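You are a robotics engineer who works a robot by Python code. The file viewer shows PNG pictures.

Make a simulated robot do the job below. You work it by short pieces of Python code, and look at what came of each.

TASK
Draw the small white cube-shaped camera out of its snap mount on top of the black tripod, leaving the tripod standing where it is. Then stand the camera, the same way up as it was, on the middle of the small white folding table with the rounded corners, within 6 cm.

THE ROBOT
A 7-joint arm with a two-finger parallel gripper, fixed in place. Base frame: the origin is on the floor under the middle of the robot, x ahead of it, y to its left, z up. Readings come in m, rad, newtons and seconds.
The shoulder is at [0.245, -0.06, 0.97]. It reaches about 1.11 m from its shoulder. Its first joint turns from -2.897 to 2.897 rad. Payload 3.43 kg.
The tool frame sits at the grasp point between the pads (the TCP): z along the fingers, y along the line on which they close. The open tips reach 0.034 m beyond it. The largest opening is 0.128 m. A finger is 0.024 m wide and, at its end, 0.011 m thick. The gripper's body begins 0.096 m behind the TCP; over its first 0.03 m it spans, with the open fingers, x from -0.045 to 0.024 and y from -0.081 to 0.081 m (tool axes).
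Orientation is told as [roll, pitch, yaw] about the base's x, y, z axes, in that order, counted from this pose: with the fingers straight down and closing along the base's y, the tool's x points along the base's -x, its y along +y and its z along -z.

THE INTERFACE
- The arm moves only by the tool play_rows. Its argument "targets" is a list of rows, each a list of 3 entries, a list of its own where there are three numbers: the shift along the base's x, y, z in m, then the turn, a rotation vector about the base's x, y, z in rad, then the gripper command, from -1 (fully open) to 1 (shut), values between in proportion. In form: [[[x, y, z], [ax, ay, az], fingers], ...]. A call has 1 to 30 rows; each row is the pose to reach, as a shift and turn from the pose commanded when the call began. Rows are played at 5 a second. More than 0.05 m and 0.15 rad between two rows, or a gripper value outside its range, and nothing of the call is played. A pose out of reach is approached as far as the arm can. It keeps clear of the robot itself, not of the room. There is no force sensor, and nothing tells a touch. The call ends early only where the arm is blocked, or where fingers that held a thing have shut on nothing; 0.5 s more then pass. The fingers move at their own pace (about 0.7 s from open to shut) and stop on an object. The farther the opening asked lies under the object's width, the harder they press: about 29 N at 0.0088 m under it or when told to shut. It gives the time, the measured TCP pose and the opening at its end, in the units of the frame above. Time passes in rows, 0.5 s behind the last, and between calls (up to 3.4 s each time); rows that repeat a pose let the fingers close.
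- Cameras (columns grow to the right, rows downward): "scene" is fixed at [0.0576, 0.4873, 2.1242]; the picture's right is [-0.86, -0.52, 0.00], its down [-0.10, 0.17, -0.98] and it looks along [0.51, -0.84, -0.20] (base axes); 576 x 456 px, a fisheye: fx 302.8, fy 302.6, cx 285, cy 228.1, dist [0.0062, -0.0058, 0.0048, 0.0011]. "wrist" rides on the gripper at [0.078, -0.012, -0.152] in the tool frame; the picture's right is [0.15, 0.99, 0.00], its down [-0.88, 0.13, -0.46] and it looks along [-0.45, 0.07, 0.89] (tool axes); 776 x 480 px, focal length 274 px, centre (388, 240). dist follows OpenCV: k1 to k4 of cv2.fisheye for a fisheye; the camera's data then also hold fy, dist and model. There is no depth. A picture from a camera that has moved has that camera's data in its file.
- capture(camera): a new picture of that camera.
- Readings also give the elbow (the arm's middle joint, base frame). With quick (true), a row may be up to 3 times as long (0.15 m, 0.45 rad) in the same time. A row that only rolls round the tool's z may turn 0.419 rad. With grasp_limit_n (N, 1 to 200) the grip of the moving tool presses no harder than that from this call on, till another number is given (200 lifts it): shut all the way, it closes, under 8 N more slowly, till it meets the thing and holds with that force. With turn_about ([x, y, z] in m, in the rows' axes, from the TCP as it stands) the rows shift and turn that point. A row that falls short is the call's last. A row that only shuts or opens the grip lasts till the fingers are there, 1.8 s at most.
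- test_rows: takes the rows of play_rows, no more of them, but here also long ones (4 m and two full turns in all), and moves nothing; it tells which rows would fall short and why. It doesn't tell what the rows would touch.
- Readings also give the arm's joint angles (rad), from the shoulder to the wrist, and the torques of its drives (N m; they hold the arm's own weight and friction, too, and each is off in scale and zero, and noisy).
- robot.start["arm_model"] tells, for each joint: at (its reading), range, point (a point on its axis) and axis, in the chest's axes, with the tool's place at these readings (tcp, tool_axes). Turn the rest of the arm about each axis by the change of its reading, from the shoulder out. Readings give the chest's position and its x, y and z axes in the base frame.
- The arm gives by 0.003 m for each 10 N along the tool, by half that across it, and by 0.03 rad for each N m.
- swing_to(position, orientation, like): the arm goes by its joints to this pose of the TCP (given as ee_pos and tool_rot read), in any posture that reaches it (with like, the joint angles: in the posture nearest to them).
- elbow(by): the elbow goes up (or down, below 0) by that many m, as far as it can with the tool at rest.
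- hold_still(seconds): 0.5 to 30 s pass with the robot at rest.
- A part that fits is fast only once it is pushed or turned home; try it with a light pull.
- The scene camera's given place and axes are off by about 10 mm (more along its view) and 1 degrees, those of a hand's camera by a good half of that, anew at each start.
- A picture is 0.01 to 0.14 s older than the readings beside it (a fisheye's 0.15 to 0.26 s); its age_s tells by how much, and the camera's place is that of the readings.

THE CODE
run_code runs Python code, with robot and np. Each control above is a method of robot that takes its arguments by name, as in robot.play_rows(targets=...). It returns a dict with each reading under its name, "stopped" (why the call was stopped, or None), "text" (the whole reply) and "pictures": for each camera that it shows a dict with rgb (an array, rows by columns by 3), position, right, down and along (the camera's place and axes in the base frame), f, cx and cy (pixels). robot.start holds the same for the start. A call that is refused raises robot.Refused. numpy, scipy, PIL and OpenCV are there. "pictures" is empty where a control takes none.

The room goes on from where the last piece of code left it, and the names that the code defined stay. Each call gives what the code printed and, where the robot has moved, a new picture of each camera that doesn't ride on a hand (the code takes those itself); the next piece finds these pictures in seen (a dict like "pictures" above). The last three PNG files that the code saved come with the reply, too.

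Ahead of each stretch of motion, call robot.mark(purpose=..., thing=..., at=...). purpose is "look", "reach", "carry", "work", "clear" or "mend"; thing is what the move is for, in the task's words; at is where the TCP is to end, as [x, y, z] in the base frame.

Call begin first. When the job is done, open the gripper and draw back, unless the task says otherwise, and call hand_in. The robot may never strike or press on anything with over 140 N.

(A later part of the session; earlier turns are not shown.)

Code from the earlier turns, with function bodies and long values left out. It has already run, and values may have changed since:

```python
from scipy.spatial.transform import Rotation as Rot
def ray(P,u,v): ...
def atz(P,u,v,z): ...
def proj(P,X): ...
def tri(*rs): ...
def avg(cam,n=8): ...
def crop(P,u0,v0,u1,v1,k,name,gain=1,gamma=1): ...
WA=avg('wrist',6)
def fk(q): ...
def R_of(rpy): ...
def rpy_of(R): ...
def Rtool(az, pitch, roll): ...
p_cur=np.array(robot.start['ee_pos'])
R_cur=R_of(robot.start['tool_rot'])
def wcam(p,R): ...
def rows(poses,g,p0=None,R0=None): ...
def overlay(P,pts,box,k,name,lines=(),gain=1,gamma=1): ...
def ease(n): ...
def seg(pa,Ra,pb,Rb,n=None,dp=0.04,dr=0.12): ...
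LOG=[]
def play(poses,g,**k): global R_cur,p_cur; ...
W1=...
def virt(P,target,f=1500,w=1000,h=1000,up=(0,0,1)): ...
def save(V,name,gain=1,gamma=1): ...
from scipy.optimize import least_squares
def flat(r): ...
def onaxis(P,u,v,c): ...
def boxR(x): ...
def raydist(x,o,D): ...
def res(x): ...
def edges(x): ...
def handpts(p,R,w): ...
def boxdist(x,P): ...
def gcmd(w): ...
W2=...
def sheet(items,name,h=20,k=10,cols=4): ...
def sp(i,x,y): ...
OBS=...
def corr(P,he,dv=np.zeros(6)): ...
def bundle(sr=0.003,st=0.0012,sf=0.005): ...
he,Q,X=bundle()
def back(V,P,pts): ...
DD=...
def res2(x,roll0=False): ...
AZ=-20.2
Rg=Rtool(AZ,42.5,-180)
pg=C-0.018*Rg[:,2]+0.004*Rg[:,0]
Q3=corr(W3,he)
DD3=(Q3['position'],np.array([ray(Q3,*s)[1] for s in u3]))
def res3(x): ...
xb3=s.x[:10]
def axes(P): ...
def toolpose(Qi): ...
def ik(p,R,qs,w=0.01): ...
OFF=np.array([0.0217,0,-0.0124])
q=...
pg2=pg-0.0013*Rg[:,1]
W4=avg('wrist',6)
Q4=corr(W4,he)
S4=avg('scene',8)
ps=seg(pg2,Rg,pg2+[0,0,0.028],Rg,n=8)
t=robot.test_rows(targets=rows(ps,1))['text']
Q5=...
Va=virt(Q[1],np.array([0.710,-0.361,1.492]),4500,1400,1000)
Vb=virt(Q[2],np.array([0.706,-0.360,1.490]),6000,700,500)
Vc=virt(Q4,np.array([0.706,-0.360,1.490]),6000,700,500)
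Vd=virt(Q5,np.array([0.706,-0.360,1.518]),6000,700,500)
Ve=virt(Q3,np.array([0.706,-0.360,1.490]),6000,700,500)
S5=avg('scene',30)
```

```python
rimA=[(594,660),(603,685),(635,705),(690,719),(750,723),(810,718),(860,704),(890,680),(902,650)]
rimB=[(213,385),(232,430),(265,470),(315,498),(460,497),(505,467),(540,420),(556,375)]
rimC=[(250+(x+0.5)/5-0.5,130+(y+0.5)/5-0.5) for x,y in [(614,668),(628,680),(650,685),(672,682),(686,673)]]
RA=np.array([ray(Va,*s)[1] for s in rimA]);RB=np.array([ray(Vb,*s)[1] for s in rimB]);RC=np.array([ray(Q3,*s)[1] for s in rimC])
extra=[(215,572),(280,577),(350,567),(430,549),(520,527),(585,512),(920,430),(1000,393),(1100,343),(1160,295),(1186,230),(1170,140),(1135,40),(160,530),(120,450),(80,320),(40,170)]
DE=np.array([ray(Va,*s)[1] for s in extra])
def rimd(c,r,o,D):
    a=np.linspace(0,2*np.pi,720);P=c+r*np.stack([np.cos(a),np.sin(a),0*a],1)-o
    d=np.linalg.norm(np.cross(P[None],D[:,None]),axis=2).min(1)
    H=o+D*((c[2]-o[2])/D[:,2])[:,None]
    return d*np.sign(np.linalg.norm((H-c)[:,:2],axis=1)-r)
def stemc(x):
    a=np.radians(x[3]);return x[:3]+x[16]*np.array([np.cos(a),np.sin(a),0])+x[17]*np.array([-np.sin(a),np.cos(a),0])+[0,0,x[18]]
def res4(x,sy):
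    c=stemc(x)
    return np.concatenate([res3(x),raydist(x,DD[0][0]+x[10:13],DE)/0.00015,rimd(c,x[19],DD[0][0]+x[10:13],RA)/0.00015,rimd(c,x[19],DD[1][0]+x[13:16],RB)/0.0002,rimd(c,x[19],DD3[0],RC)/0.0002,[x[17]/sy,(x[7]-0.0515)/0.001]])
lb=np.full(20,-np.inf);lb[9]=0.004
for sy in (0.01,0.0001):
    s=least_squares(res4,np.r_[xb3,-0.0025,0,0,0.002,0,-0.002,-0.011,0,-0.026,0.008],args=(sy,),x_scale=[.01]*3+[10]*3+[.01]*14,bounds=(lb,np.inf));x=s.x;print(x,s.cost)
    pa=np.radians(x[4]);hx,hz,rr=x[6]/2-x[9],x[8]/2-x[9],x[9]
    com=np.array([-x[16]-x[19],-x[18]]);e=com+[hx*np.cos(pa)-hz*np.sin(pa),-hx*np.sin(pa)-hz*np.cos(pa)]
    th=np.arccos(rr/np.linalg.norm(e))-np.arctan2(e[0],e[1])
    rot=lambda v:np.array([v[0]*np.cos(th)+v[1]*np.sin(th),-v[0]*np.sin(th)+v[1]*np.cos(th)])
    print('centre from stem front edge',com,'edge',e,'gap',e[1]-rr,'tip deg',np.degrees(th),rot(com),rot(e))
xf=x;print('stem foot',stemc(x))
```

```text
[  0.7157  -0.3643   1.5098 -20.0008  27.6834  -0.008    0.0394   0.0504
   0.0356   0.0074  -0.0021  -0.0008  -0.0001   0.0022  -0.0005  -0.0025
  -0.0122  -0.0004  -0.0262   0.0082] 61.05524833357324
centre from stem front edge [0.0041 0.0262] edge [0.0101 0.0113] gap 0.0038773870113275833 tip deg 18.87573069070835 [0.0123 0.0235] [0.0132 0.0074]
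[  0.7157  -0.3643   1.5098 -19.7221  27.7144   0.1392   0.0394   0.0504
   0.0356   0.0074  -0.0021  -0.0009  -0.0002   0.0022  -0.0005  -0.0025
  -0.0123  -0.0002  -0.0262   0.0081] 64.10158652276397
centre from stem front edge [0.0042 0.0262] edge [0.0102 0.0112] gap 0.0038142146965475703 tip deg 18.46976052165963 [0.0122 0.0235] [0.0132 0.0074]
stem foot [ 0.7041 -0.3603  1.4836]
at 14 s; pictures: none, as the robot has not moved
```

```python
pt4,Rt4=toolpose(Q4)
pt3,Rt3=toolpose(Q3)
print(Rt3.T@(stemc(xf)-pt3),Rt4.T@(stemc(xf)-pt4),Rt3.T@[0,0,1],Rt4.T@[0,0,1],R_of(LOG[3]['tool_rot']).T@[0,0,1])
qn=np.array(LOG[-1]['joint angles'])
T=np.array([0.585,0.49,0.77])
for az in (30,45,60,75):
    q,e=ik(T,Rtool(az,43,-180),np.array([-1.1,0.6,0,2,0,-.5,-2.9]));print(az,q,round(e,4),fk(q)[2][3])
from scipy.interpolate import CubicSpline,PchipInterpolator
def path(wps,n):
    A=np.array(wps,float)
    d=np.r_[0,np.cumsum(np.linalg.norm(np.diff(A[:,:3],axis=0),axis=1))];d/=d[-1]
    sp_=PchipInterpolator(d,A)
    return [(v[:3],Rtool(*v[3:])) for v in sp_(ease(n))]
st=list(p_cur)+[AZ,42.5,-180]
for nm,wps in {
 'a':[st,[0.70,-0.22,1.555,-12,40,-178],[0.72,0.0,1.48,8,38,-175],[0.64,0.25,1.30,36,40,-175],[0.59,0.38,1.08,45,42.5,-180]],
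 'b':[st,[0.69,-0.22,1.555,-15,42.5,-180],[0.68,0.0,1.48,5,42.5,-180],[0.61,0.23,1.30,33,42.5,-180],[0.57,0.37,1.06,45,42.5,-180]],
 'c':[st,[0.68,-0.22,1.555,-15,42.5,-180],[0.63,0.0,1.46,5,42.5,-180],[0.58,0.2,1.28,30,42.5,-180],[0.56,0.37,1.04,45,42.5,-180]],
 'd':[st,[0.72,-0.22,1.555,-15,42.5,-180],[0.74,0.0,1.48,5,42.5,-180],[0.68,0.27,1.30,33,42.5,-180],[0.60,0.42,1.06,45,42.5,-180]]}.items():
    ps=path(wps,28)
    print(nm,robot.test_rows(targets=rows(ps+[(T,Rtool(45,42.5,-180))],1))['text'])
    q=qn
    for i,(p,R) in enumerate(ps):
        q,e=ik(p,R,q,0.003)
        if i%4==3: print('  ',q,round(e,3),fk(q)[2][3])
```

```text
[-0.0309 -0.0013  0.029 ] [-0.0321  0.      0.03  ] [ 0.7313  0.0048 -0.682 ] [ 0.732   0.0052 -0.6812] [ 0.7305  0.0055 -0.6829]
30 [-1.3567  0.6593 -0.0322  2.1383  0.5593 -0.2447 -2.3581] 0.0002 [0.3126 0.2447 1.3068]
45 [-1.2375  0.6147 -0.0349  2.2128  0.3215 -0.4348 -2.6892] 0.0001 [0.3434 0.22   1.3204]
60 [-1.7835  0.9106 -1.091   2.2291 -0.6913 -0.5466 -2.982 ] 0.0026 [0.2024 0.3113 1.2364]
75 [-1.8644  1.4603 -1.6605  2.1054 -1.4461 -0.6448 -2.982 ] 0.1545 [0.1534 0.3854 1.0259]
a would fall short: row 29 (row 29: the arm would meet the robot's body; short by 0.256 m and 0.0 rad; another posture of the arm reaches the last pose)
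   [-1.5423 -0.1499 -1.9513  0.688  -0.8299  1.539  -2.4922] 0.0 [ 0.281  -0.1442  1.4202]
   [-1.3991 -0.0709 -1.747   0.739  -1.2989  1.4049 -2.0083] 0.0 [ 0.2783 -0.1058  1.426 ]
   [-1.8389  0.2729 -2.5019  1.1238 -1.4381  0.8107 -2.1336] 0.0 [0.2447 0.0343 1.4198]
   [-1.9779  0.4938 -2.5456  1.4772 -1.4461  0.5844 -2.346 ] 0.015 [0.1927 0.12   1.3895]
   [-2.1207  0.6832 -2.499   1.8108 -1.3664  0.4326 -2.5395] 0.0 [0.1292 0.1765 1.3463]
   [-2.1295  0.8445 -2.3579  2.0342 -1.3206  0.2559 -2.6817] 0.0 [0.0994 0.2281 1.2965]
   [-2.1255  0.9639 -2.2256  2.1665 -1.2838  0.1076 -2.7597] 0.0 [0.0832 0.2635 1.2526]
b would fall short: row 10, 29 (row 10: joint 5 at its end (1 is at the shoulder); short by 0.025 m and 0.035 rad; another posture of the arm reaches the last pose)
   [-1.5783 -0.1447 -1.9711  0.6708 -0.7703  1.5975 -2.5352] 0.0 [ 0.2836 -0.1413  1.4206]
   [-1.4523 -0.1152 -1.6171  0.7111 -1.2285  1.6398 -2.0103] 0.0 [ 0.2796 -0.1186  1.4244]
   [ 0.6438 -0.2499  0.2998  1.1937 -1.1741  1.1423 -2.2787] 0.0 [ 0.1928 -0.0053  1.4233]
   [ 0.6963 -0.4732  0.4284  1.586  -1.1566  0.8404 -2.4963] 0.0 [0.1224 0.0651 1.3947]
   [ 0.7098 -0.6396  0.5833  1.9041 -1.1045  0.5853 -2.6714] 0.0 [0.0746 0.1167 1.3582]
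   [ 0.7472 -0.747   0.7923  2.1325 -1.0322  0.3379 -2.7821] 0.0 [0.0536 0.1578 1.326 ]
   [ 0.8048 -0.8196  0.9892  2.2622 -0.9845  0.1312 -2.8196] 0.0 [0.0498 0.1931 1.2996]
c would fall short: row 29 (row 29: the arm would meet the robot's body; short by 0.234 m and 0.0 rad; another posture of the arm reaches the last pose)
   [-1.5477 -0.1505 -1.9365  0.6665 -0.8069  1.6076 -2.5014] 0.0 [ 0.2816 -0.1437  1.4203]
   [-1.3553 -0.1547 -1.4369  0.7149 -1.3449  1.7343 -1.8621] 0.0 [ 0.2712 -0.1319  1.4231]
   [ 0.6025 -0.3617  0.1615  1.3208 -1.2416  1.1086 -2.2836] 0.0 [0.1474 0.0154 1.4126]
   [ 0.6771 -0.592   0.3046  1.7309 -1.2137  0.8224 -2.5237] 0.0 [0.0801 0.0887 1.3721]
   [ 0.7081 -0.7426  0.5009  2.0388 -1.1527  0.5609 -2.7045] 0.0 [0.0442 0.1384 1.3322]
   [ 0.7586 -0.8312  0.7534  2.2258 -1.0893  0.3002 -2.797 ] 0.0 [0.0349 0.1784 1.3014]
   [ 0.834  -0.8943  0.9808  2.3075 -1.0541  0.0869 -2.8186] 0.0 [0.0414 0.2159 1.2752]
d would fall short: row 29 (row 29: the arm would meet the robot's body; short by 0.286 m and 0.0 rad; another posture of the arm reaches the last pose)
   [-1.7495 -0.1223 -2.1425  0.6872 -0.5987  1.5631 -2.6864] 0.0 [ 0.293  -0.1303  1.4215]
   [-1.6735 -0.052  -1.9313  0.7726 -0.9675  1.4963 -2.2979] 0.0 [ 0.2874 -0.094   1.4263]
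   [-1.657   0.199  -2.1602  0.9972 -1.4321  0.9763 -2.0877] 0.0 [0.2734 0.0104 1.4232]
   [-1.8501  0.4943 -2.3797  1.3942 -1.4461  0.6052 -2.3404] 0.0 [0.2201 0.1305 1.3874]
   [-1.9421  0.7226 -2.3538  1.708  -1.4149  0.3769 -2.5221] 0.0 [0.1709 0.2113 1.3331]
   [-2.0075  0.9128 -2.2607  1.9514 -1.3666  0.1808 -2.6327] 0.0 [0.1282 0.2659 1.2715]
   [-2.0533  1.0531 -2.1617  2.0992 -1.3263  0.0245 -2.6649] 0.0 [0.0969 0.2969 1.2176]
at 14 s; pictures: scene
```

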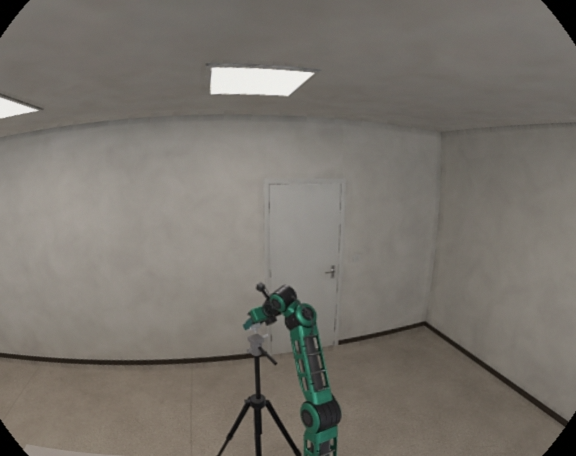

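```python
def apr(R):
    z=R[:,2];az=np.degrees(np.arctan2(z[1],z[0]));pi=np.degrees(-np.arcsin(z[2]))
    M=Rtool(az,pi,-180).T@R;return np.array([az,pi,-180+np.degrees(np.arctan2(M[1,0],M[0,0]))])
CAND={}
for nm,wps in {
 'e':[st,[0.765,-0.22,1.55,-8,42.5,-180],[0.81,0.0,1.47,12,42.5,-180],[0.76,0.25,1.30,30,42.5,-180],[0.62,0.43,1.05,42,42.5,-180]],
 'f':[st,[0.75,-0.22,1.55,-6,42.5,-180],[0.77,0.0,1.46,16,42.5,-180],[0.71,0.22,1.30,34,42.5,-180],[0.59,0.40,1.06,44,42.5,-180]],
 'g':[st,[0.73,-0.22,1.55,-5,42.5,-180],[0.73,0.0,1.46,18,42.5,-180],[0.66,0.2,1.30,36,42.5,-180],[0.57,0.37,1.08,45,42.5,-180]]}.items():
    ps=path(wps,28);CAND[nm]=ps
    print(nm,robot.test_rows(targets=rows(ps+[(T,Rtool(45,42.5,-180))],1))['text'],max(np.linalg.norm(a[0]-b[0]) for a,b in zip(ps,ps[1:])))
    q=qn
    for i,(p,R) in enumerate(ps):
        q,e=ik(p,R,q,0.003)
        if i%4==3: print('  ',q,round(e,3),fk(q)[2][3])
    print(proj(wcam(*ps[-1]),np.array([[0.643,0.14,.727],[.948,.451,.727],[.53,.845,.727],[.225,.535,.727]])))
for i in (15,18,21,24):
    print(i,ps[i][0],proj(wcam(*ps[i]),np.array([[0.643,0.14,.727],[.948,.451,.727],[.53,.845,.727],[.225,.535,.727]])).round().tolist())
```

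```text
e would fall short: row 29 (row 29: the arm would meet the robot's body; short by 0.215 m and 0.035 rad; another posture of the arm reaches the last pose) 0.047817465243063205
   [-2.0327 -0.1826 -2.3543  0.622  -0.462   1.5686 -2.8558] 0.0 [ 0.3209 -0.1466  1.4148]
   [-2.1261 -0.1066 -2.2757  0.7977 -0.516   1.4409 -2.7988] 0.0 [ 0.3114 -0.1072  1.4222]
   [-2.1425  0.0333 -2.2141  1.1266 -0.6598  1.1462 -2.7293] 0.0 [ 0.278  -0.0501  1.4282]
   [-2.1964  0.2198 -2.1628  1.469  -0.6841  0.8391 -2.7529] 0.0 [0.2278 0.0225 1.4218]
   [-2.2276  0.3591 -2.0275  1.7469 -0.6292  0.5692 -2.798 ] 0.0 [0.187  0.0761 1.405 ]
   [-2.2619  0.4809 -1.8821  1.9662 -0.5795  0.3269 -2.7913] 0.0 [0.1481 0.119  1.3819]
   [-2.2775  0.5814 -1.7498  2.1011 -0.5444  0.1464 -2.7416] 0.0 [0.1174 0.1523 1.3569]
[[502.3815 435.0391]
 [479.8293 190.5787]
 [190.4486 169.9397]
 [ 98.8238 441.2823]]
f would fall short: row 29 (row 29: the arm would meet the robot's body; short by 0.27 m and 0.017 rad; another posture of the arm reaches the last pose) 0.04525919697177016
   [-1.9142 -0.1883 -2.2259  0.6318 -0.5152  1.5757 -2.8267] 0.0 [ 0.3129 -0.1525  1.4149]
   [-1.7913 -0.132  -1.956   0.7924 -0.7806  1.4615 -2.6026] 0.0 [ 0.2989 -0.1251  1.4216]
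   [-1.6612  0.0934 -2.0284  1.0719 -1.2578  0.9976 -2.3713] 0.0 [ 0.2797 -0.0323  1.4274]
   [-1.8116  0.4294 -2.3137  1.4613 -1.3932  0.5813 -2.523 ] 0.0 [0.2354 0.107  1.398 ]
   [-1.9304  0.6819 -2.3323  1.793  -1.3701  0.3659 -2.6639] 0.0 [0.1797 0.1988 1.3438]
   [-2.0298  0.882  -2.2664  2.026  -1.3275  0.1913 -2.7182] 0.0 [0.125  0.2546 1.2821]
   [-2.1045  1.0298 -2.1886  2.1586 -1.2903  0.0577 -2.6985] 0.0 [0.0815 0.2831 1.2273]
[[494.1492 407.8219]
 [481.17   179.4977]
 [206.3491 150.2883]
 [116.2168 394.1488]]
g would fall short: row 29 (row 29: the arm would meet the robot's body; short by 0.261 m and 0.0 rad; another posture of the arm reaches the last pose) 0.04299927268208455
   [-1.7857 -0.193  -2.0967  0.6429 -0.5956  1.5855 -2.7651] 0.0 [ 0.3029 -0.1576  1.4152]
   [-1.597  -0.1614 -1.7488  0.7731 -0.9689  1.5079 -2.4391] 0.0 [ 0.2878 -0.1393  1.4205]
   [-1.9162  0.1119 -2.3877  1.0584 -1.4461  0.9496 -2.2719] 0.0 [ 0.2645 -0.0306  1.4282]
   [-1.9867  0.423  -2.5207  1.5167 -1.4461  0.6247 -2.5529] 0.0 [0.2038 0.0929 1.4014]
   [-2.0533  0.6744 -2.4983  1.8644 -1.4218  0.4315 -2.7151] 0.0 [0.1469 0.1809 1.3486]
   [-2.1078  0.8655 -2.3981  2.0895 -1.3775  0.262  -2.7792] 0.0 [0.1016 0.2357 1.2906]
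   [-2.1478  1.0048 -2.2971  2.21   -1.3426  0.1244 -2.7675] 0.0 [0.0691 0.2671 1.2396]
[[482.7535 383.9802]
 [476.3303 172.3941]
 [216.4106 140.273 ]
 [131.6071 361.6197]]
15 [0.6909 0.1354 1.3615] [[352.0, 331.0], [337.0, 191.0], [138.0, 211.0], [113.0, 374.0]]
18 [0.6521 0.2179 1.2814] [[385.0, 340.0], [379.0, 186.0], [170.0, 186.0], [126.0, 359.0]]
21 [0.6197 0.2854 1.2032] [[418.0, 355.0], [416.0, 182.0], [192.0, 168.0], [132.0, 355.0]]
24 [0.5913 0.3365 1.1331] [[452.0, 371.0], [450.0, 178.0], [207.0, 153.0], [133.0, 357.0]]
at 14 s; pictures: scene
```

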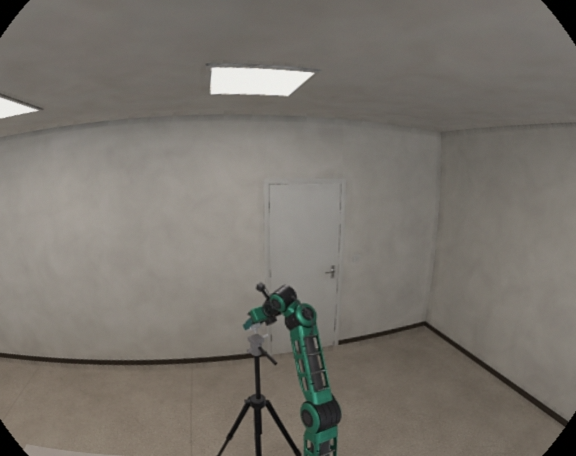

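```python
pa_=np.array([0.735,-0.25,1.554]);Ra_=Rtool(-9,42.5,-180)
q=qn
psA=seg(p_cur,R_cur,pa_,Ra_,n=4)
for p,R in psA: q,e=ik(p,R,q,0.003)
qa=q;print(qa,robot.test_rows(targets=rows(psA,1))['text'])
AZT=35
for pl,az in (([0.56,0.36,1.10],40),([0.55,0.38,1.05],35),([0.56,0.40,1.0],35),([0.57,0.33,1.15],30)):
    pl=np.array(pl);Rl=Rtool(az,42.5,-180)
    ql,e=ik(pl,Rl,np.array([-1.3,0.2,-0.15,2.1,0.3,0.2,-2.8]),0.01);print(pl,az,ql,round(e,4),fk(ql)[2][3])
    print(proj(wcam(pl,Rl),np.array([[0.643,0.14,.727],[.948,.451,.727],[.53,.845,.727],[.225,.535,.727]])).round().tolist())
    for s_ in np.linspace(0,1,7):
        p,R,_=fk(qa+s_*(ql-qa));p=p+OFF;d=(pl-pa_)/np.linalg.norm(pl-pa_)
        print('   ',p,apr(R).round(),np.linalg.norm(np.cross(p-pa_,d)).round(3))
    q=ql
    for p,R in seg(pl,Rl,T,Rtool(az,42.5,-180),n=8): q,e=ik(p,R,q,0.003)
    print('  end',q,e,fk(q)[2][3])
```

```text
[-1.8568 -0.183  -2.1394  0.641  -0.553   1.5837 -2.7917] every row is in reach
[0.56 0.36 1.1 ] 40 [-1.3124 -0.1727 -0.0929  2.2194  0.4085  0.3067 -2.9122] 0.0 [ 0.2391 -0.0973  1.428 ]
[[482.0, 363.0], [460.0, 164.0], [205.0, 152.0], [144.0, 373.0]]
    [ 0.735 -0.25   1.554] [  -9.   43. -180.] 0.0
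    [ 0.8043 -0.1241  1.5076] [  13.   42. -166.] 0.104
    [0.8279 0.0199 1.4498] [  29.   40. -156.] 0.172
    [0.8036 0.1599 1.376 ] [  38.   40. -153.] 0.193
    [0.7386 0.273  1.2873] [  43.   42. -155.] 0.166
    [0.6498 0.3415 1.1909] [  43.   43. -164.] 0.095
    [0.56 0.36 1.1 ] [  40.   43. -180.] 0.0
  end [-1.3213  0.6321 -0.0812  2.1969  0.3966 -0.3904 -2.55  ] 1.2102036903374098e-06 [0.323  0.2326 1.3153]
[0.55 0.38 1.05] 35 [-1.3711 -0.061  -0.0555  2.2589  0.5138  0.2179 -2.7439] 0.0001 [ 0.2499 -0.0471  1.4293]
[[510.0, 356.0], [464.0, 146.0], [185.0, 151.0], [135.0, 405.0]]
    [ 0.735 -0.25   1.554] [  -9.   43. -180.] 0.0
    [ 0.8062 -0.1066  1.511 ] [  13.   41. -164.] 0.115
    [0.8293 0.0526 1.4479] [  28.   40. -154.] 0.192
    [0.802  0.2015 1.3605] [  36.   41. -151.] 0.215
    [0.7327 0.3143 1.2542] [  39.   43. -154.] 0.182
    [0.6408 0.3736 1.1442] [  37.   45. -164.] 0.102
    [0.55 0.38 1.05] [  35.   43. -180.] 0.0
  end [-1.3475  0.6467 -0.0619  2.1716  0.4854 -0.3253 -2.4416] 9.15616662461331e-07 [0.3156 0.2396 1.3108]
[0.56 0.4  1.  ] 35 [-1.379   0.0535 -0.0871  2.2815  0.4815  0.0933 -2.6859] 0.0001 [0.261  0.0039 1.4248]
[[534.0, 373.0], [478.0, 139.0], [171.0, 143.0], [107.0, 432.0]]
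    [ 0.735 -0.25   1.554] [  -9.   43. -180.] 0.0
    [ 0.8077 -0.096   1.5155] [  12.   40. -165.] 0.122
    [0.8339 0.0718 1.4493] [  26.   39. -156.] 0.205
    [0.8111 0.2259 1.351 ] [  34.   40. -153.] 0.232
    [0.7458 0.3399 1.2293] [  36.   42. -156.] 0.197
    [0.6549 0.3972 1.1047] [  35.   44. -166.] 0.111
    [0.56 0.4  1.  ] [  35.   43. -180.] 0.0
  end [-1.3627  0.6474 -0.0827  2.1718  0.474  -0.3243 -2.4389] 7.593989813165382e-07 [0.3119 0.2406 1.3106]
[0.57 0.33 1.15] 30 [-1.3031 -0.2081 -0.0263  2.1279  0.6048  0.465  -2.8809] 0.0001 [ 0.2318 -0.1119  1.4264]
[[461.0, 336.0], [418.0, 160.0], [173.0, 185.0], [152.0, 403.0]]
    [ 0.735 -0.25   1.554] [  -9.   43. -180.] 0.0
    [ 0.7999 -0.1293  1.5101] [  13.   42. -164.] 0.097
    [0.821  0.0078 1.4571] [  28.   41. -153.] 0.16
    [0.7963 0.1408 1.3905] [  37.   42. -149.] 0.178
    [0.7336 0.2477 1.3111] [  40.   44. -151.] 0.15
    [0.6507 0.3119 1.2264] [  36.   45. -162.] 0.084
    [0.57 0.33 1.15] [  30.   43. -180.] 0.0
  end [-1.3444  0.6623 -0.0102  2.1408  0.581  -0.2554 -2.353 ] 1.2684703341521307e-06 [0.3157 0.245  1.3059]
at 14 s; pictures: scene
```

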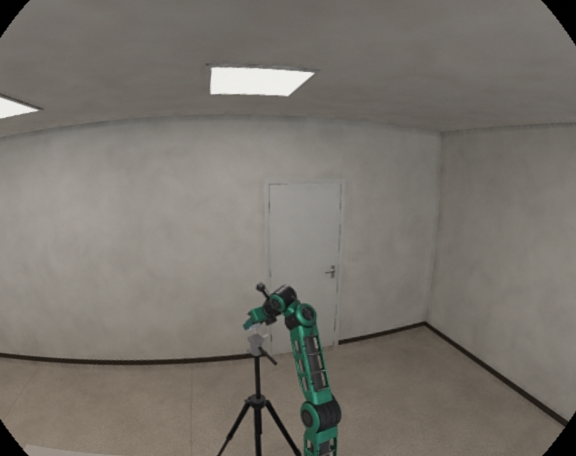

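```python
pl=np.array([0.57,0.36,1.10]);Rl=Rtool(35,42.5,-180)
ql,e=ik(pl,Rl,np.array([-1.3,0.2,-0.15,2.1,0.3,0.2,-2.8]),0.01);print(ql,e)
def jpath(qa,qb,pa,Ra,pb,Rb,n):
    A=fk(qa);B=fk(qb);out=[]
    da=Rot.from_matrix(Ra@A[1].T).as_rotvec();db=Rot.from_matrix(Rb@B[1].T).as_rotvec()
    for s_ in ease(n):
        p,R,_=fk(qa+s_*(qb-qa))
        out.append((p+(1-s_)*(pa-A[0])+s_*(pb-B[0]),(Rot.from_rotvec((1-s_)*da+s_*db)*Rot.from_matrix(R)).as_matrix()))
    return out
ps=jpath(qn,ql,p_cur,R_cur,pl,Rl,29)
print(max(np.linalg.norm(a[0]-b[0]) for a,b in zip(ps,ps[1:])),[p for p,R in ps[:5]])
for az in (25,35,45):
    print(robot.test_rows(targets=rows(ps+[(T,Rtool(az,42.5,-180))],1))['text'])
q=qn
for i,(p,R) in enumerate(ps):
    q,e=ik(p,R,q,0.003)
    if i%4==0: print('  ',q,round(e,3),fk(q)[2][3])
```

```text
[-1.3221 -0.1402 -0.0766  2.1939  0.4882  0.3239 -2.8548] 4.9907408197344336e-05
0.04746871574106041 [array([ 0.7175, -0.3473,  1.5498]), array([ 0.7318, -0.3324,  1.5448]), array([ 0.7474, -0.3143,  1.539 ]), array([ 0.7636, -0.2928,  1.5323]), array([ 0.7799, -0.268 ,  1.5248])]
would fall short: row 30 (row 30: the arm would meet the robot's body; short by 0.241 m and 0.122 rad; another posture of the arm reaches the last pose)
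would fall short: row 30 (row 30: the arm would meet the robot's body; short by 0.242 m and 0.0 rad; another posture of the arm reaches the last pose)
would fall short: row 30 (row 30: the arm would meet the robot's body; short by 0.231 m and 0.105 rad; another posture of the arm reaches the last pose)
   [-1.8855 -0.2362 -2.3168  0.5704 -0.4786  1.5924 -2.8522] 0.0 [ 0.3153 -0.1779  1.4084]
   [-1.8783 -0.238  -2.1466  0.7174 -0.5123  1.4634 -2.7303] 0.0 [ 0.3172 -0.1726  1.4095]
   [-1.8923 -0.1968 -2.0081  0.945  -0.56    1.2559 -2.5939] 0.0 [ 0.3141 -0.1489  1.4154]
   [-1.9001 -0.0752 -1.9125  1.2191 -0.6319  1.0025 -2.4735] 0.0 [ 0.2974 -0.0927  1.4253]
   [-1.9782  0.1807 -2.0034  1.4938 -0.8252  0.7202 -2.3528] 0.0 [0.2538 0.0145 1.4234]
   [-2.1624  0.4534 -2.1245  1.7774 -0.8777  0.515  -2.3981] 0.0 [0.1738 0.1092 1.3912]
   [-2.3199  0.6813 -2.1828  2.0179 -0.8761  0.3771 -2.5096] 0.0 [0.0869 0.1599 1.3409]
   [-2.4309  0.8336 -2.2117  2.1828 -0.8652  0.2866 -2.6211] 0.0 [0.0235 0.1746 1.2967]
at 14 s; pictures: scene
```

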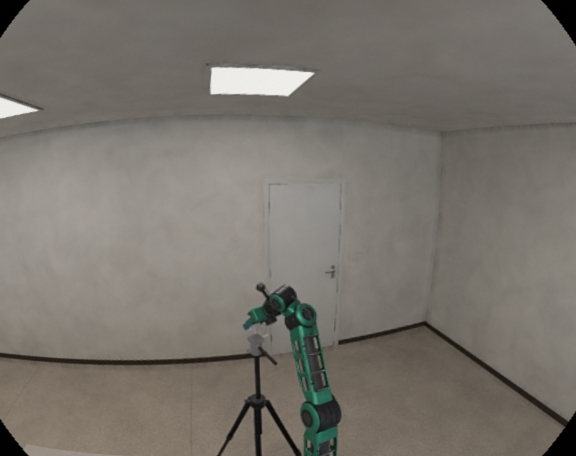

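```python
pa_=np.array([0.76,-0.10,1.50]);Ra_=Rtool(3,42.5,-180)
psA=path([st,[0.74,-0.23,1.545,-9,42.5,-180],list(pa_)+[3,42.5,-180]],8)
q=qn
for p,R in psA: q,e=ik(p,R,q,0.003)
qa=q
pl=np.array([0.57,0.41,1.0]);Rl=Rtool(35,42.5,-180)
ql,e=ik(pl,Rl,np.array([-1.3,0.1,0.0,2.25,0.5,0.1,-2.7]),0.01);print(qa,ql,e)
d=(pl-pa_)/np.linalg.norm(pl-pa_)
dev=max(np.linalg.norm(np.cross(fk(qa+s_*(ql-qa))[0]+OFF-pa_,d)) for s_ in np.linspace(0,1,15));print(dev,[p for p,R in psA[:3]])
t=robot.test_rows(targets=rows(psA,1))['text'];print(t)
if t.startswith('every') and dev<0.19:
    robot.mark(purpose='carry',thing='small white cube-shaped camera, to the small white folding table',at=list(pl))
    r=play(psA,1)
    r=robot.swing_to(position=list(pl),orientation=list(rpy_of(Rl)),like=list(ql));print(r['text']);LOG.append(r)
    p_cur,R_cur=pl,Rl
    W6=avg('wrist',6);Q6=corr(W6,he)
    crop(W6,0,0,776,480,2,'a.png')
    print(robot.test_rows(targets=rows([(T,Rl)],1))['text'])
```

```text
[-1.6344 -0.0456 -1.9384  0.8988 -1.0554  1.305  -2.3794] [-1.2858  0.0781 -0.0107  2.25    0.4733  0.0926 -2.7019] 7.512281472687525e-06
0.1901870702080437 [array([ 0.712 , -0.3369,  1.5537]), array([ 0.7215, -0.3054,  1.5522]), array([ 0.7315, -0.2679,  1.5491])]
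every row is in reach
at 14 s; pictures: scene
```

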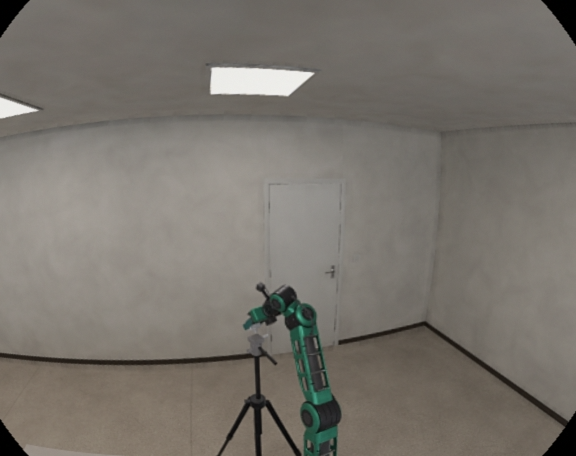

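```python
pa_=np.array([0.785,-0.06,1.48]);Ra_=Rtool(7,42.5,-180)
psA=path([st,[0.748,-0.23,1.543,-9,42.5,-180],list(pa_)+[7,42.5,-180]],9)
q=qn
for p,R in psA: q,e=ik(p,R,q,0.003)
qa=q
pl=np.array([0.58,0.41,1.03]);Rl=Rtool(35,42.5,-180)
ql,e=ik(pl,Rl,np.array([-1.3,0.1,-0.1,2.25,0.5,0.1,-2.7]),0.01);print(qa,ql,e)
d=(pl-pa_)/np.linalg.norm(pl-pa_)
dev=max(np.linalg.norm(np.cross(fk(qa+s_*(ql-qa))[0]+OFF-pa_,d)) for s_ in np.linspace(0,1,15));print(dev,[p for p,R in psA[:3]])
t=robot.test_rows(targets=rows(psA,1))['text'];print(t)
if t.startswith('every') and dev<0.185:
    robot.mark(purpose='carry',thing='small white cube-shaped camera, to the small white folding table',at=list(pl))
    r=play(psA,1)
    r=robot.swing_to(position=list(map(float,pl)),orientation=list(map(float,rpy_of(Rl))),like=list(map(float,ql)));print(r['text']);LOG.append(r)
    p_cur,R_cur=pl,Rl
    W6=avg('wrist',6);Q6=corr(W6,he)
    crop(W6,0,0,776,480,2,'a.png')
    print(robot.test_rows(targets=rows([(T,Rl)],1))['text'])
```

```text
[-1.7511 -0.0005 -2.0291  0.9972 -0.9533  1.2111 -2.4985] [-1.3224  0.0432 -0.0764  2.1992  0.4566  0.1615 -2.756 ] 2.073775903129148e-05
0.16094007888671266 [array([ 0.7132, -0.3369,  1.5536]), array([ 0.7244, -0.3059,  1.5517]), array([ 0.7367, -0.2688,  1.548 ])]
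every row is in reach
time_s: 16.6
ee_pos: [0.7825, -0.0598, 1.4807]
tool_rot: [0.005, 0.825, -3.017]
grip_width: 0.0511
joint angles: [-1.868, 0.01, -2.166, 1.0, -0.972, 1.192, -2.491]
joint torques: [0.0, 3.96, 0.25, -12.41, 1.08, -1.11, -0.03]
elbow: [0.2829, -0.068, 1.4263]
joints allow a turn about the tool's z of: [5.585, -0.349]
chest position: [0.258, 0.0002, 0.9681]
chest axes: [[0.9999, 0.0, -0.0137], [0.0, 1.0, 0.0], [0.0137, 0.0, 0.9999]]
err [-0.0025  0.0002  0.0007] [-0.0039  0.0036 -0.0013]
time_s: 22.9
ee_pos: [0.5795, 0.4097, 1.0299]
tool_rot: [-0.005, 0.831, -2.537]
grip_width: 0.0511
joint angles: [-1.349, 0.052, -0.117, 2.201, 0.456, 0.14, -2.759]
joint torques: [-0.91, -10.46, 0.49, -13.36, 1.1, -1.12, -0.03]
elbow: [0.2626, 0.0018, 1.4237]
chest position: [0.258, 0.0003, 0.9681]
chest axes: [[0.9999, 0.0, -0.0137], [0.0, 1.0, -0.0001], [0.0137, 0.0001, 0.9999]]
every row is in reach
at 23 s; pictures: scene, a.png
```

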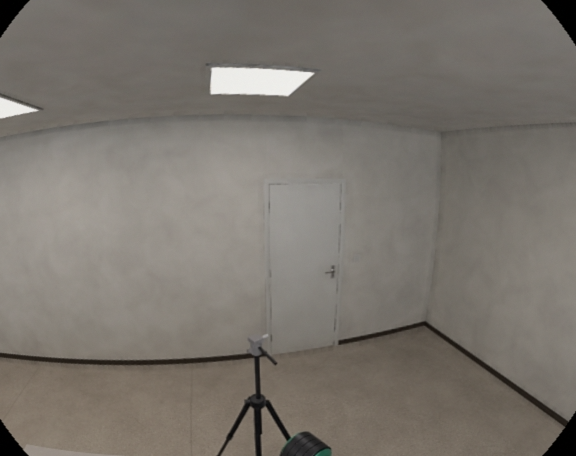

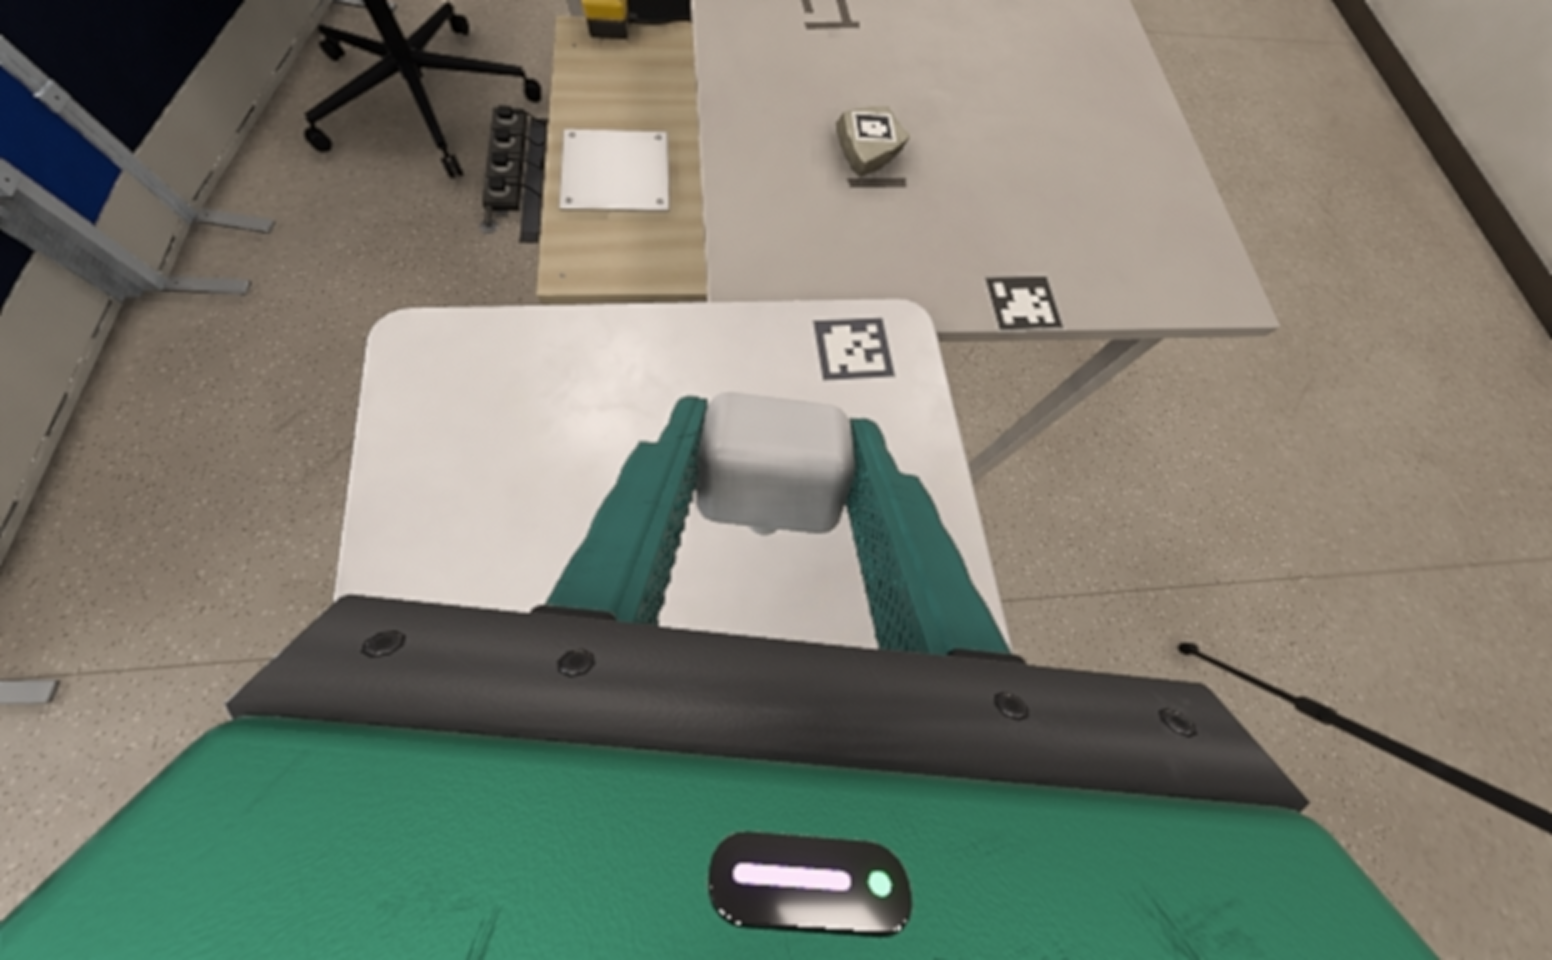

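```python
items=[(W6,426,174),(W6,512,151),(W6,638,163),(W6,593,324)]
sheet(items,'a.png',h=25,k=8)
crop(W6,250,130,530,340,5,'b.png',1.1)
```

```text
at 23 s; pictures: a.png, b.png
```

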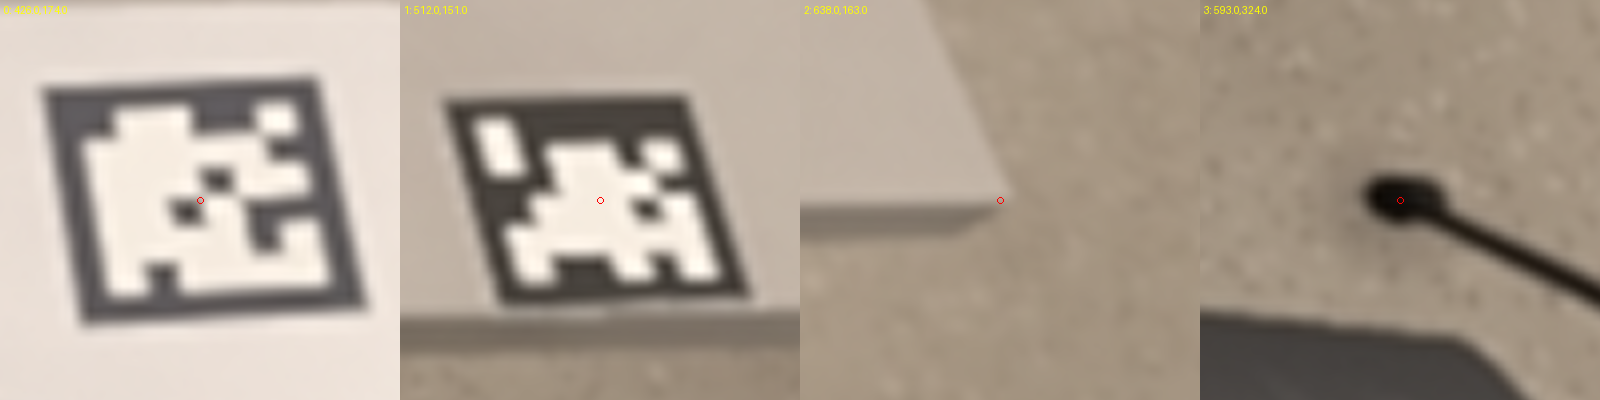

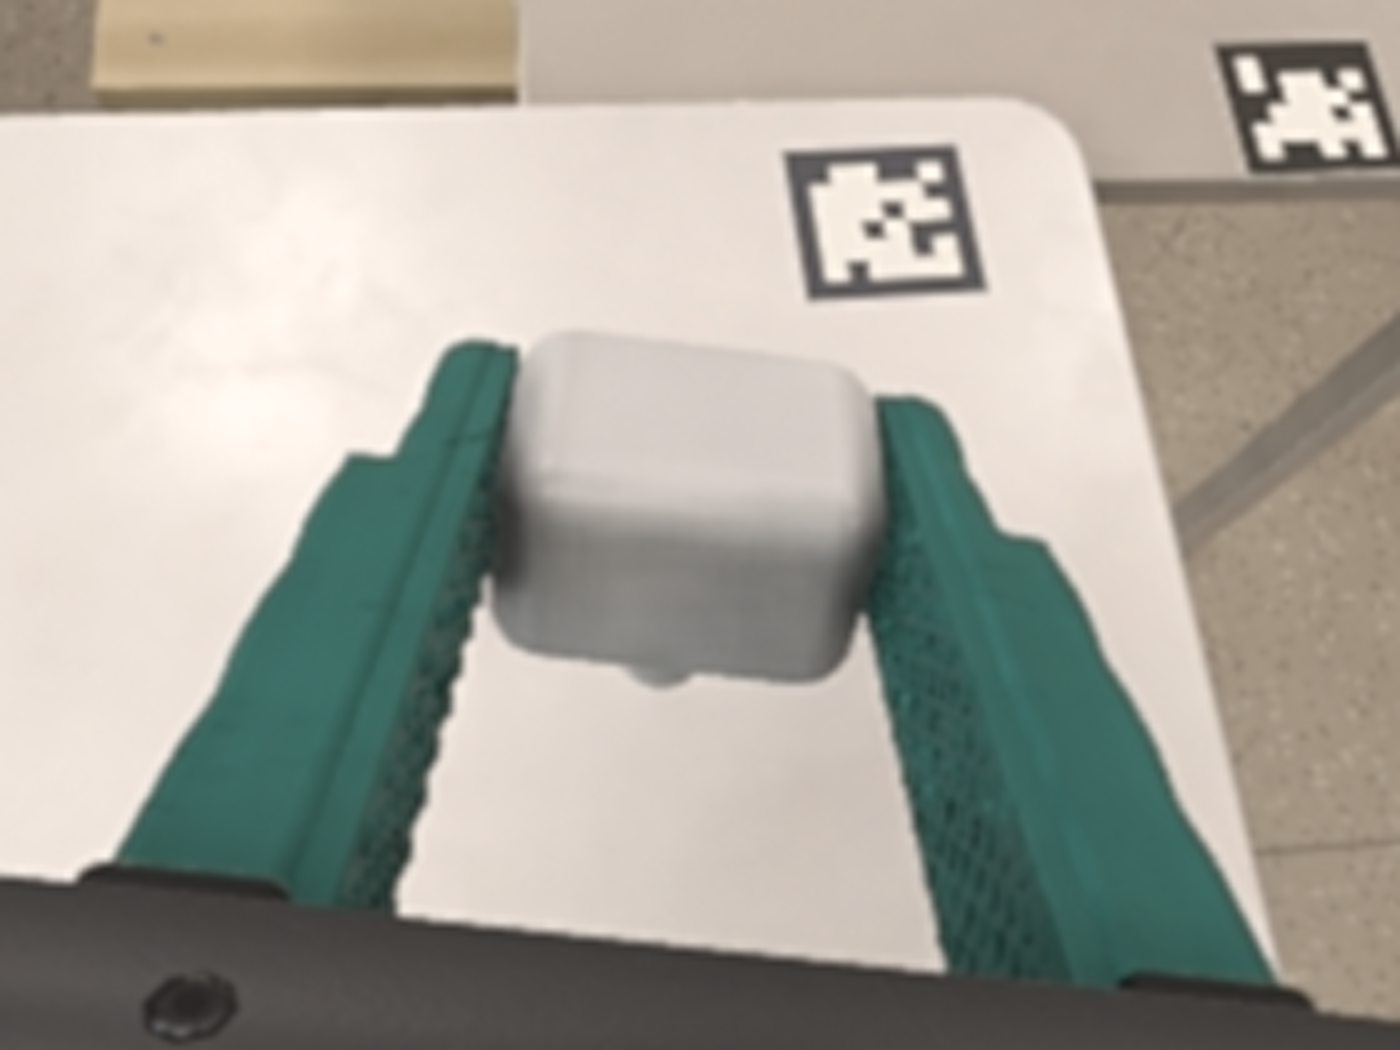

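```python
VIEWS=[WA,W1,W2,W6]
for n,(i,x_,y_) in dict(mC=(0,40,88),mD=(0,318,75),mA=(0,369,311),mB=(0,81,326),gC=(1,442,99),gD=(1,687,95),gA=(1,753,299),gB=(1,500,307),g1=(2,1020,200),foot=(3,1404,198)).items(): OBS[n][3]=sp(i,x_,y_)
he_old=he.copy()
he,Q,X=bundle()
ZT=X['mA'][2]
def table(ZT):
    E={'far':[atz(Q[3],u/2-.25,v/2-.25,ZT) for u,v in[(420,308),(600,303),(890,298)]],
    'left':[atz(Q[3],u/2-.25,v/2-.25,ZT) for u,v in[(365,350),(350,470),(336,590)]],
    'right':[atz(Q[3],u/2-.25,v/2-.25,ZT) for u,v in[(940,345),(975,490),(1010,640)]],
    'near':[atz(Q[0],440+u/4-.375,v/4-.375,ZT) for u,v in[(400,461),(700,250),(1040,5)]]}
    a=E['far'][0]-E['far'][2];a/=np.linalg.norm(a);b=np.cross(a,[0,0,1])
    for k in E: print(k,np.array(E[k])@(b if k in('far','near') else a))
    m={k:np.mean(np.array(E[k])@(b if k in('far','near') else a)) for k in E}
    return a*(m['left']+m['right'])/2+b*(m['far']+m['near'])/2+[0,0,ZT]
TM=table(ZT);print('middle',TM)
```

```text
cost 7.24261624753874 62 he [-0.0053 -0.0043  0.0077  0.0014  0.0002 -0.0029  0.0007] [0.0019 0.0019 0.0027 0.0006 0.0006 0.0015 0.0029]
[[-0.0011  0.0007 -0.0009 -0.0002 -0.     -0.0001]
 [ 0.0011  0.0021  0.0006  0.0003 -0.     -0.0006]
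 [ 0.0001 -0.0006  0.0005 -0.0001 -0.0002 -0.0002]
 [ 0.     -0.0021  0.0008  0.0003 -0.0001  0.0005]]
mA [0.8568 0.44   0.7167] [0.0022 0.0017 0.003 ]
mB [0.8018 0.4916 0.7165] [0.0022 0.0019 0.0031]
mC [0.8506 0.5437 0.7162] [0.0024 0.0021 0.0032]
mD [0.9058 0.4922 0.7165] [0.0025 0.0019 0.0031]
gA [1.0708 0.3346 0.6872] [0.0024 0.0018 0.0028]
gB [1.0142 0.3892 0.6869] [0.0023 0.0018 0.0029]
gC [1.0645 0.4417 0.687 ] [0.0025 0.002  0.0029]
gD [1.1209 0.3868 0.6872] [0.0026 0.002  0.0029]
g1 [1.2713 0.1274 0.6877] [0.0029 0.0019 0.0028]
g2 [1.766  0.6211 0.6871] [0.0049 0.0039 0.003 ]
foot [ 1.2433 -0.3735  0.013 ] [0.0037 0.0028 0.0046]
far [1.0081 1.0095 1.0081]
left [0.1969 0.1928 0.1885]
right [-0.3659 -0.3671 -0.3669]
near [0.5566 0.5583 0.5575]
middle [0.607  0.5022 0.7167]
at 23 s; pictures: none, as the robot has not moved
```

```python
UP=np.array([0.7315,0.005,-0.6818]);UP/=np.linalg.norm(UP)
FOOT=np.array([-0.0315,0,0.0295])
Rs=Rtool(35,43,-180)
Rs=Rot.from_rotvec(np.cross(Rs@UP,[0,0,1])).as_matrix()@Rs;print(apr(Rs),Rs@FOOT)
fw=np.array([np.cos(np.radians(35)),np.sin(np.radians(35)),0])
pset=TM-0.01*fw-Rs@FOOT
ps=seg(p_cur,R_cur,pset+[0,0,0.018],Rs,n=10)
t=robot.test_rows(targets=rows(ps+[(pset-[0,0,0.01],Rs)],1))['text'];print(t,pset)
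if t.startswith('every'):
    robot.mark(purpose='carry',thing='small white cube-shaped camera, to the middle of the folding table',at=list(pset))
    r=play(ps,1)
    W7=avg('wrist',8);Q7=corr(W7,he)
    crop(W7,0,0,776,480,2,'a.png')
    uv=proj(Q7,[np.mean([X[k+c] for c in 'ABCD'],0) for k in 'mg']+[X['g1'],X['foot']]).round();print(uv)
    items=[(W7,*u) for u in uv];sheet(items,'b.png',h=40,k=5)
```

```text
[  34.7329   42.9853 -180.3916] [ 0.0002 -0.0001 -0.0432]
every row is in reach [0.5986 0.4966 0.7598]
time_s: 25.4
ee_pos: [0.5984, 0.4961, 0.7787]
tool_rot: [0.004, 0.827, -2.529]
grip_width: 0.0511
joint angles: [-1.278, 0.648, -0.028, 2.128, 0.48, -0.312, -2.51]
joint torques: [-0.47, -19.35, -0.25, -7.79, 1.55, -0.93, -0.1]
elbow: [0.3345, 0.2366, 1.3078]
joints allow a turn about the tool's z of: [5.585, -0.524]
chest position: [0.258, 0.0003, 0.9682]
chest axes: [[0.9999, 0.0, -0.0137], [0.0, 1.0, -0.0001], [0.0137, 0.0001, 0.9999]]
err [-0.0002 -0.0005  0.0009] [ 0.0056 -0.004  -0.0012]
[[527. 106.]
 [646.  83.]
 [843. 109.]
 [667. 341.]]
at 25 s; pictures: scene, a.png, b.png
```

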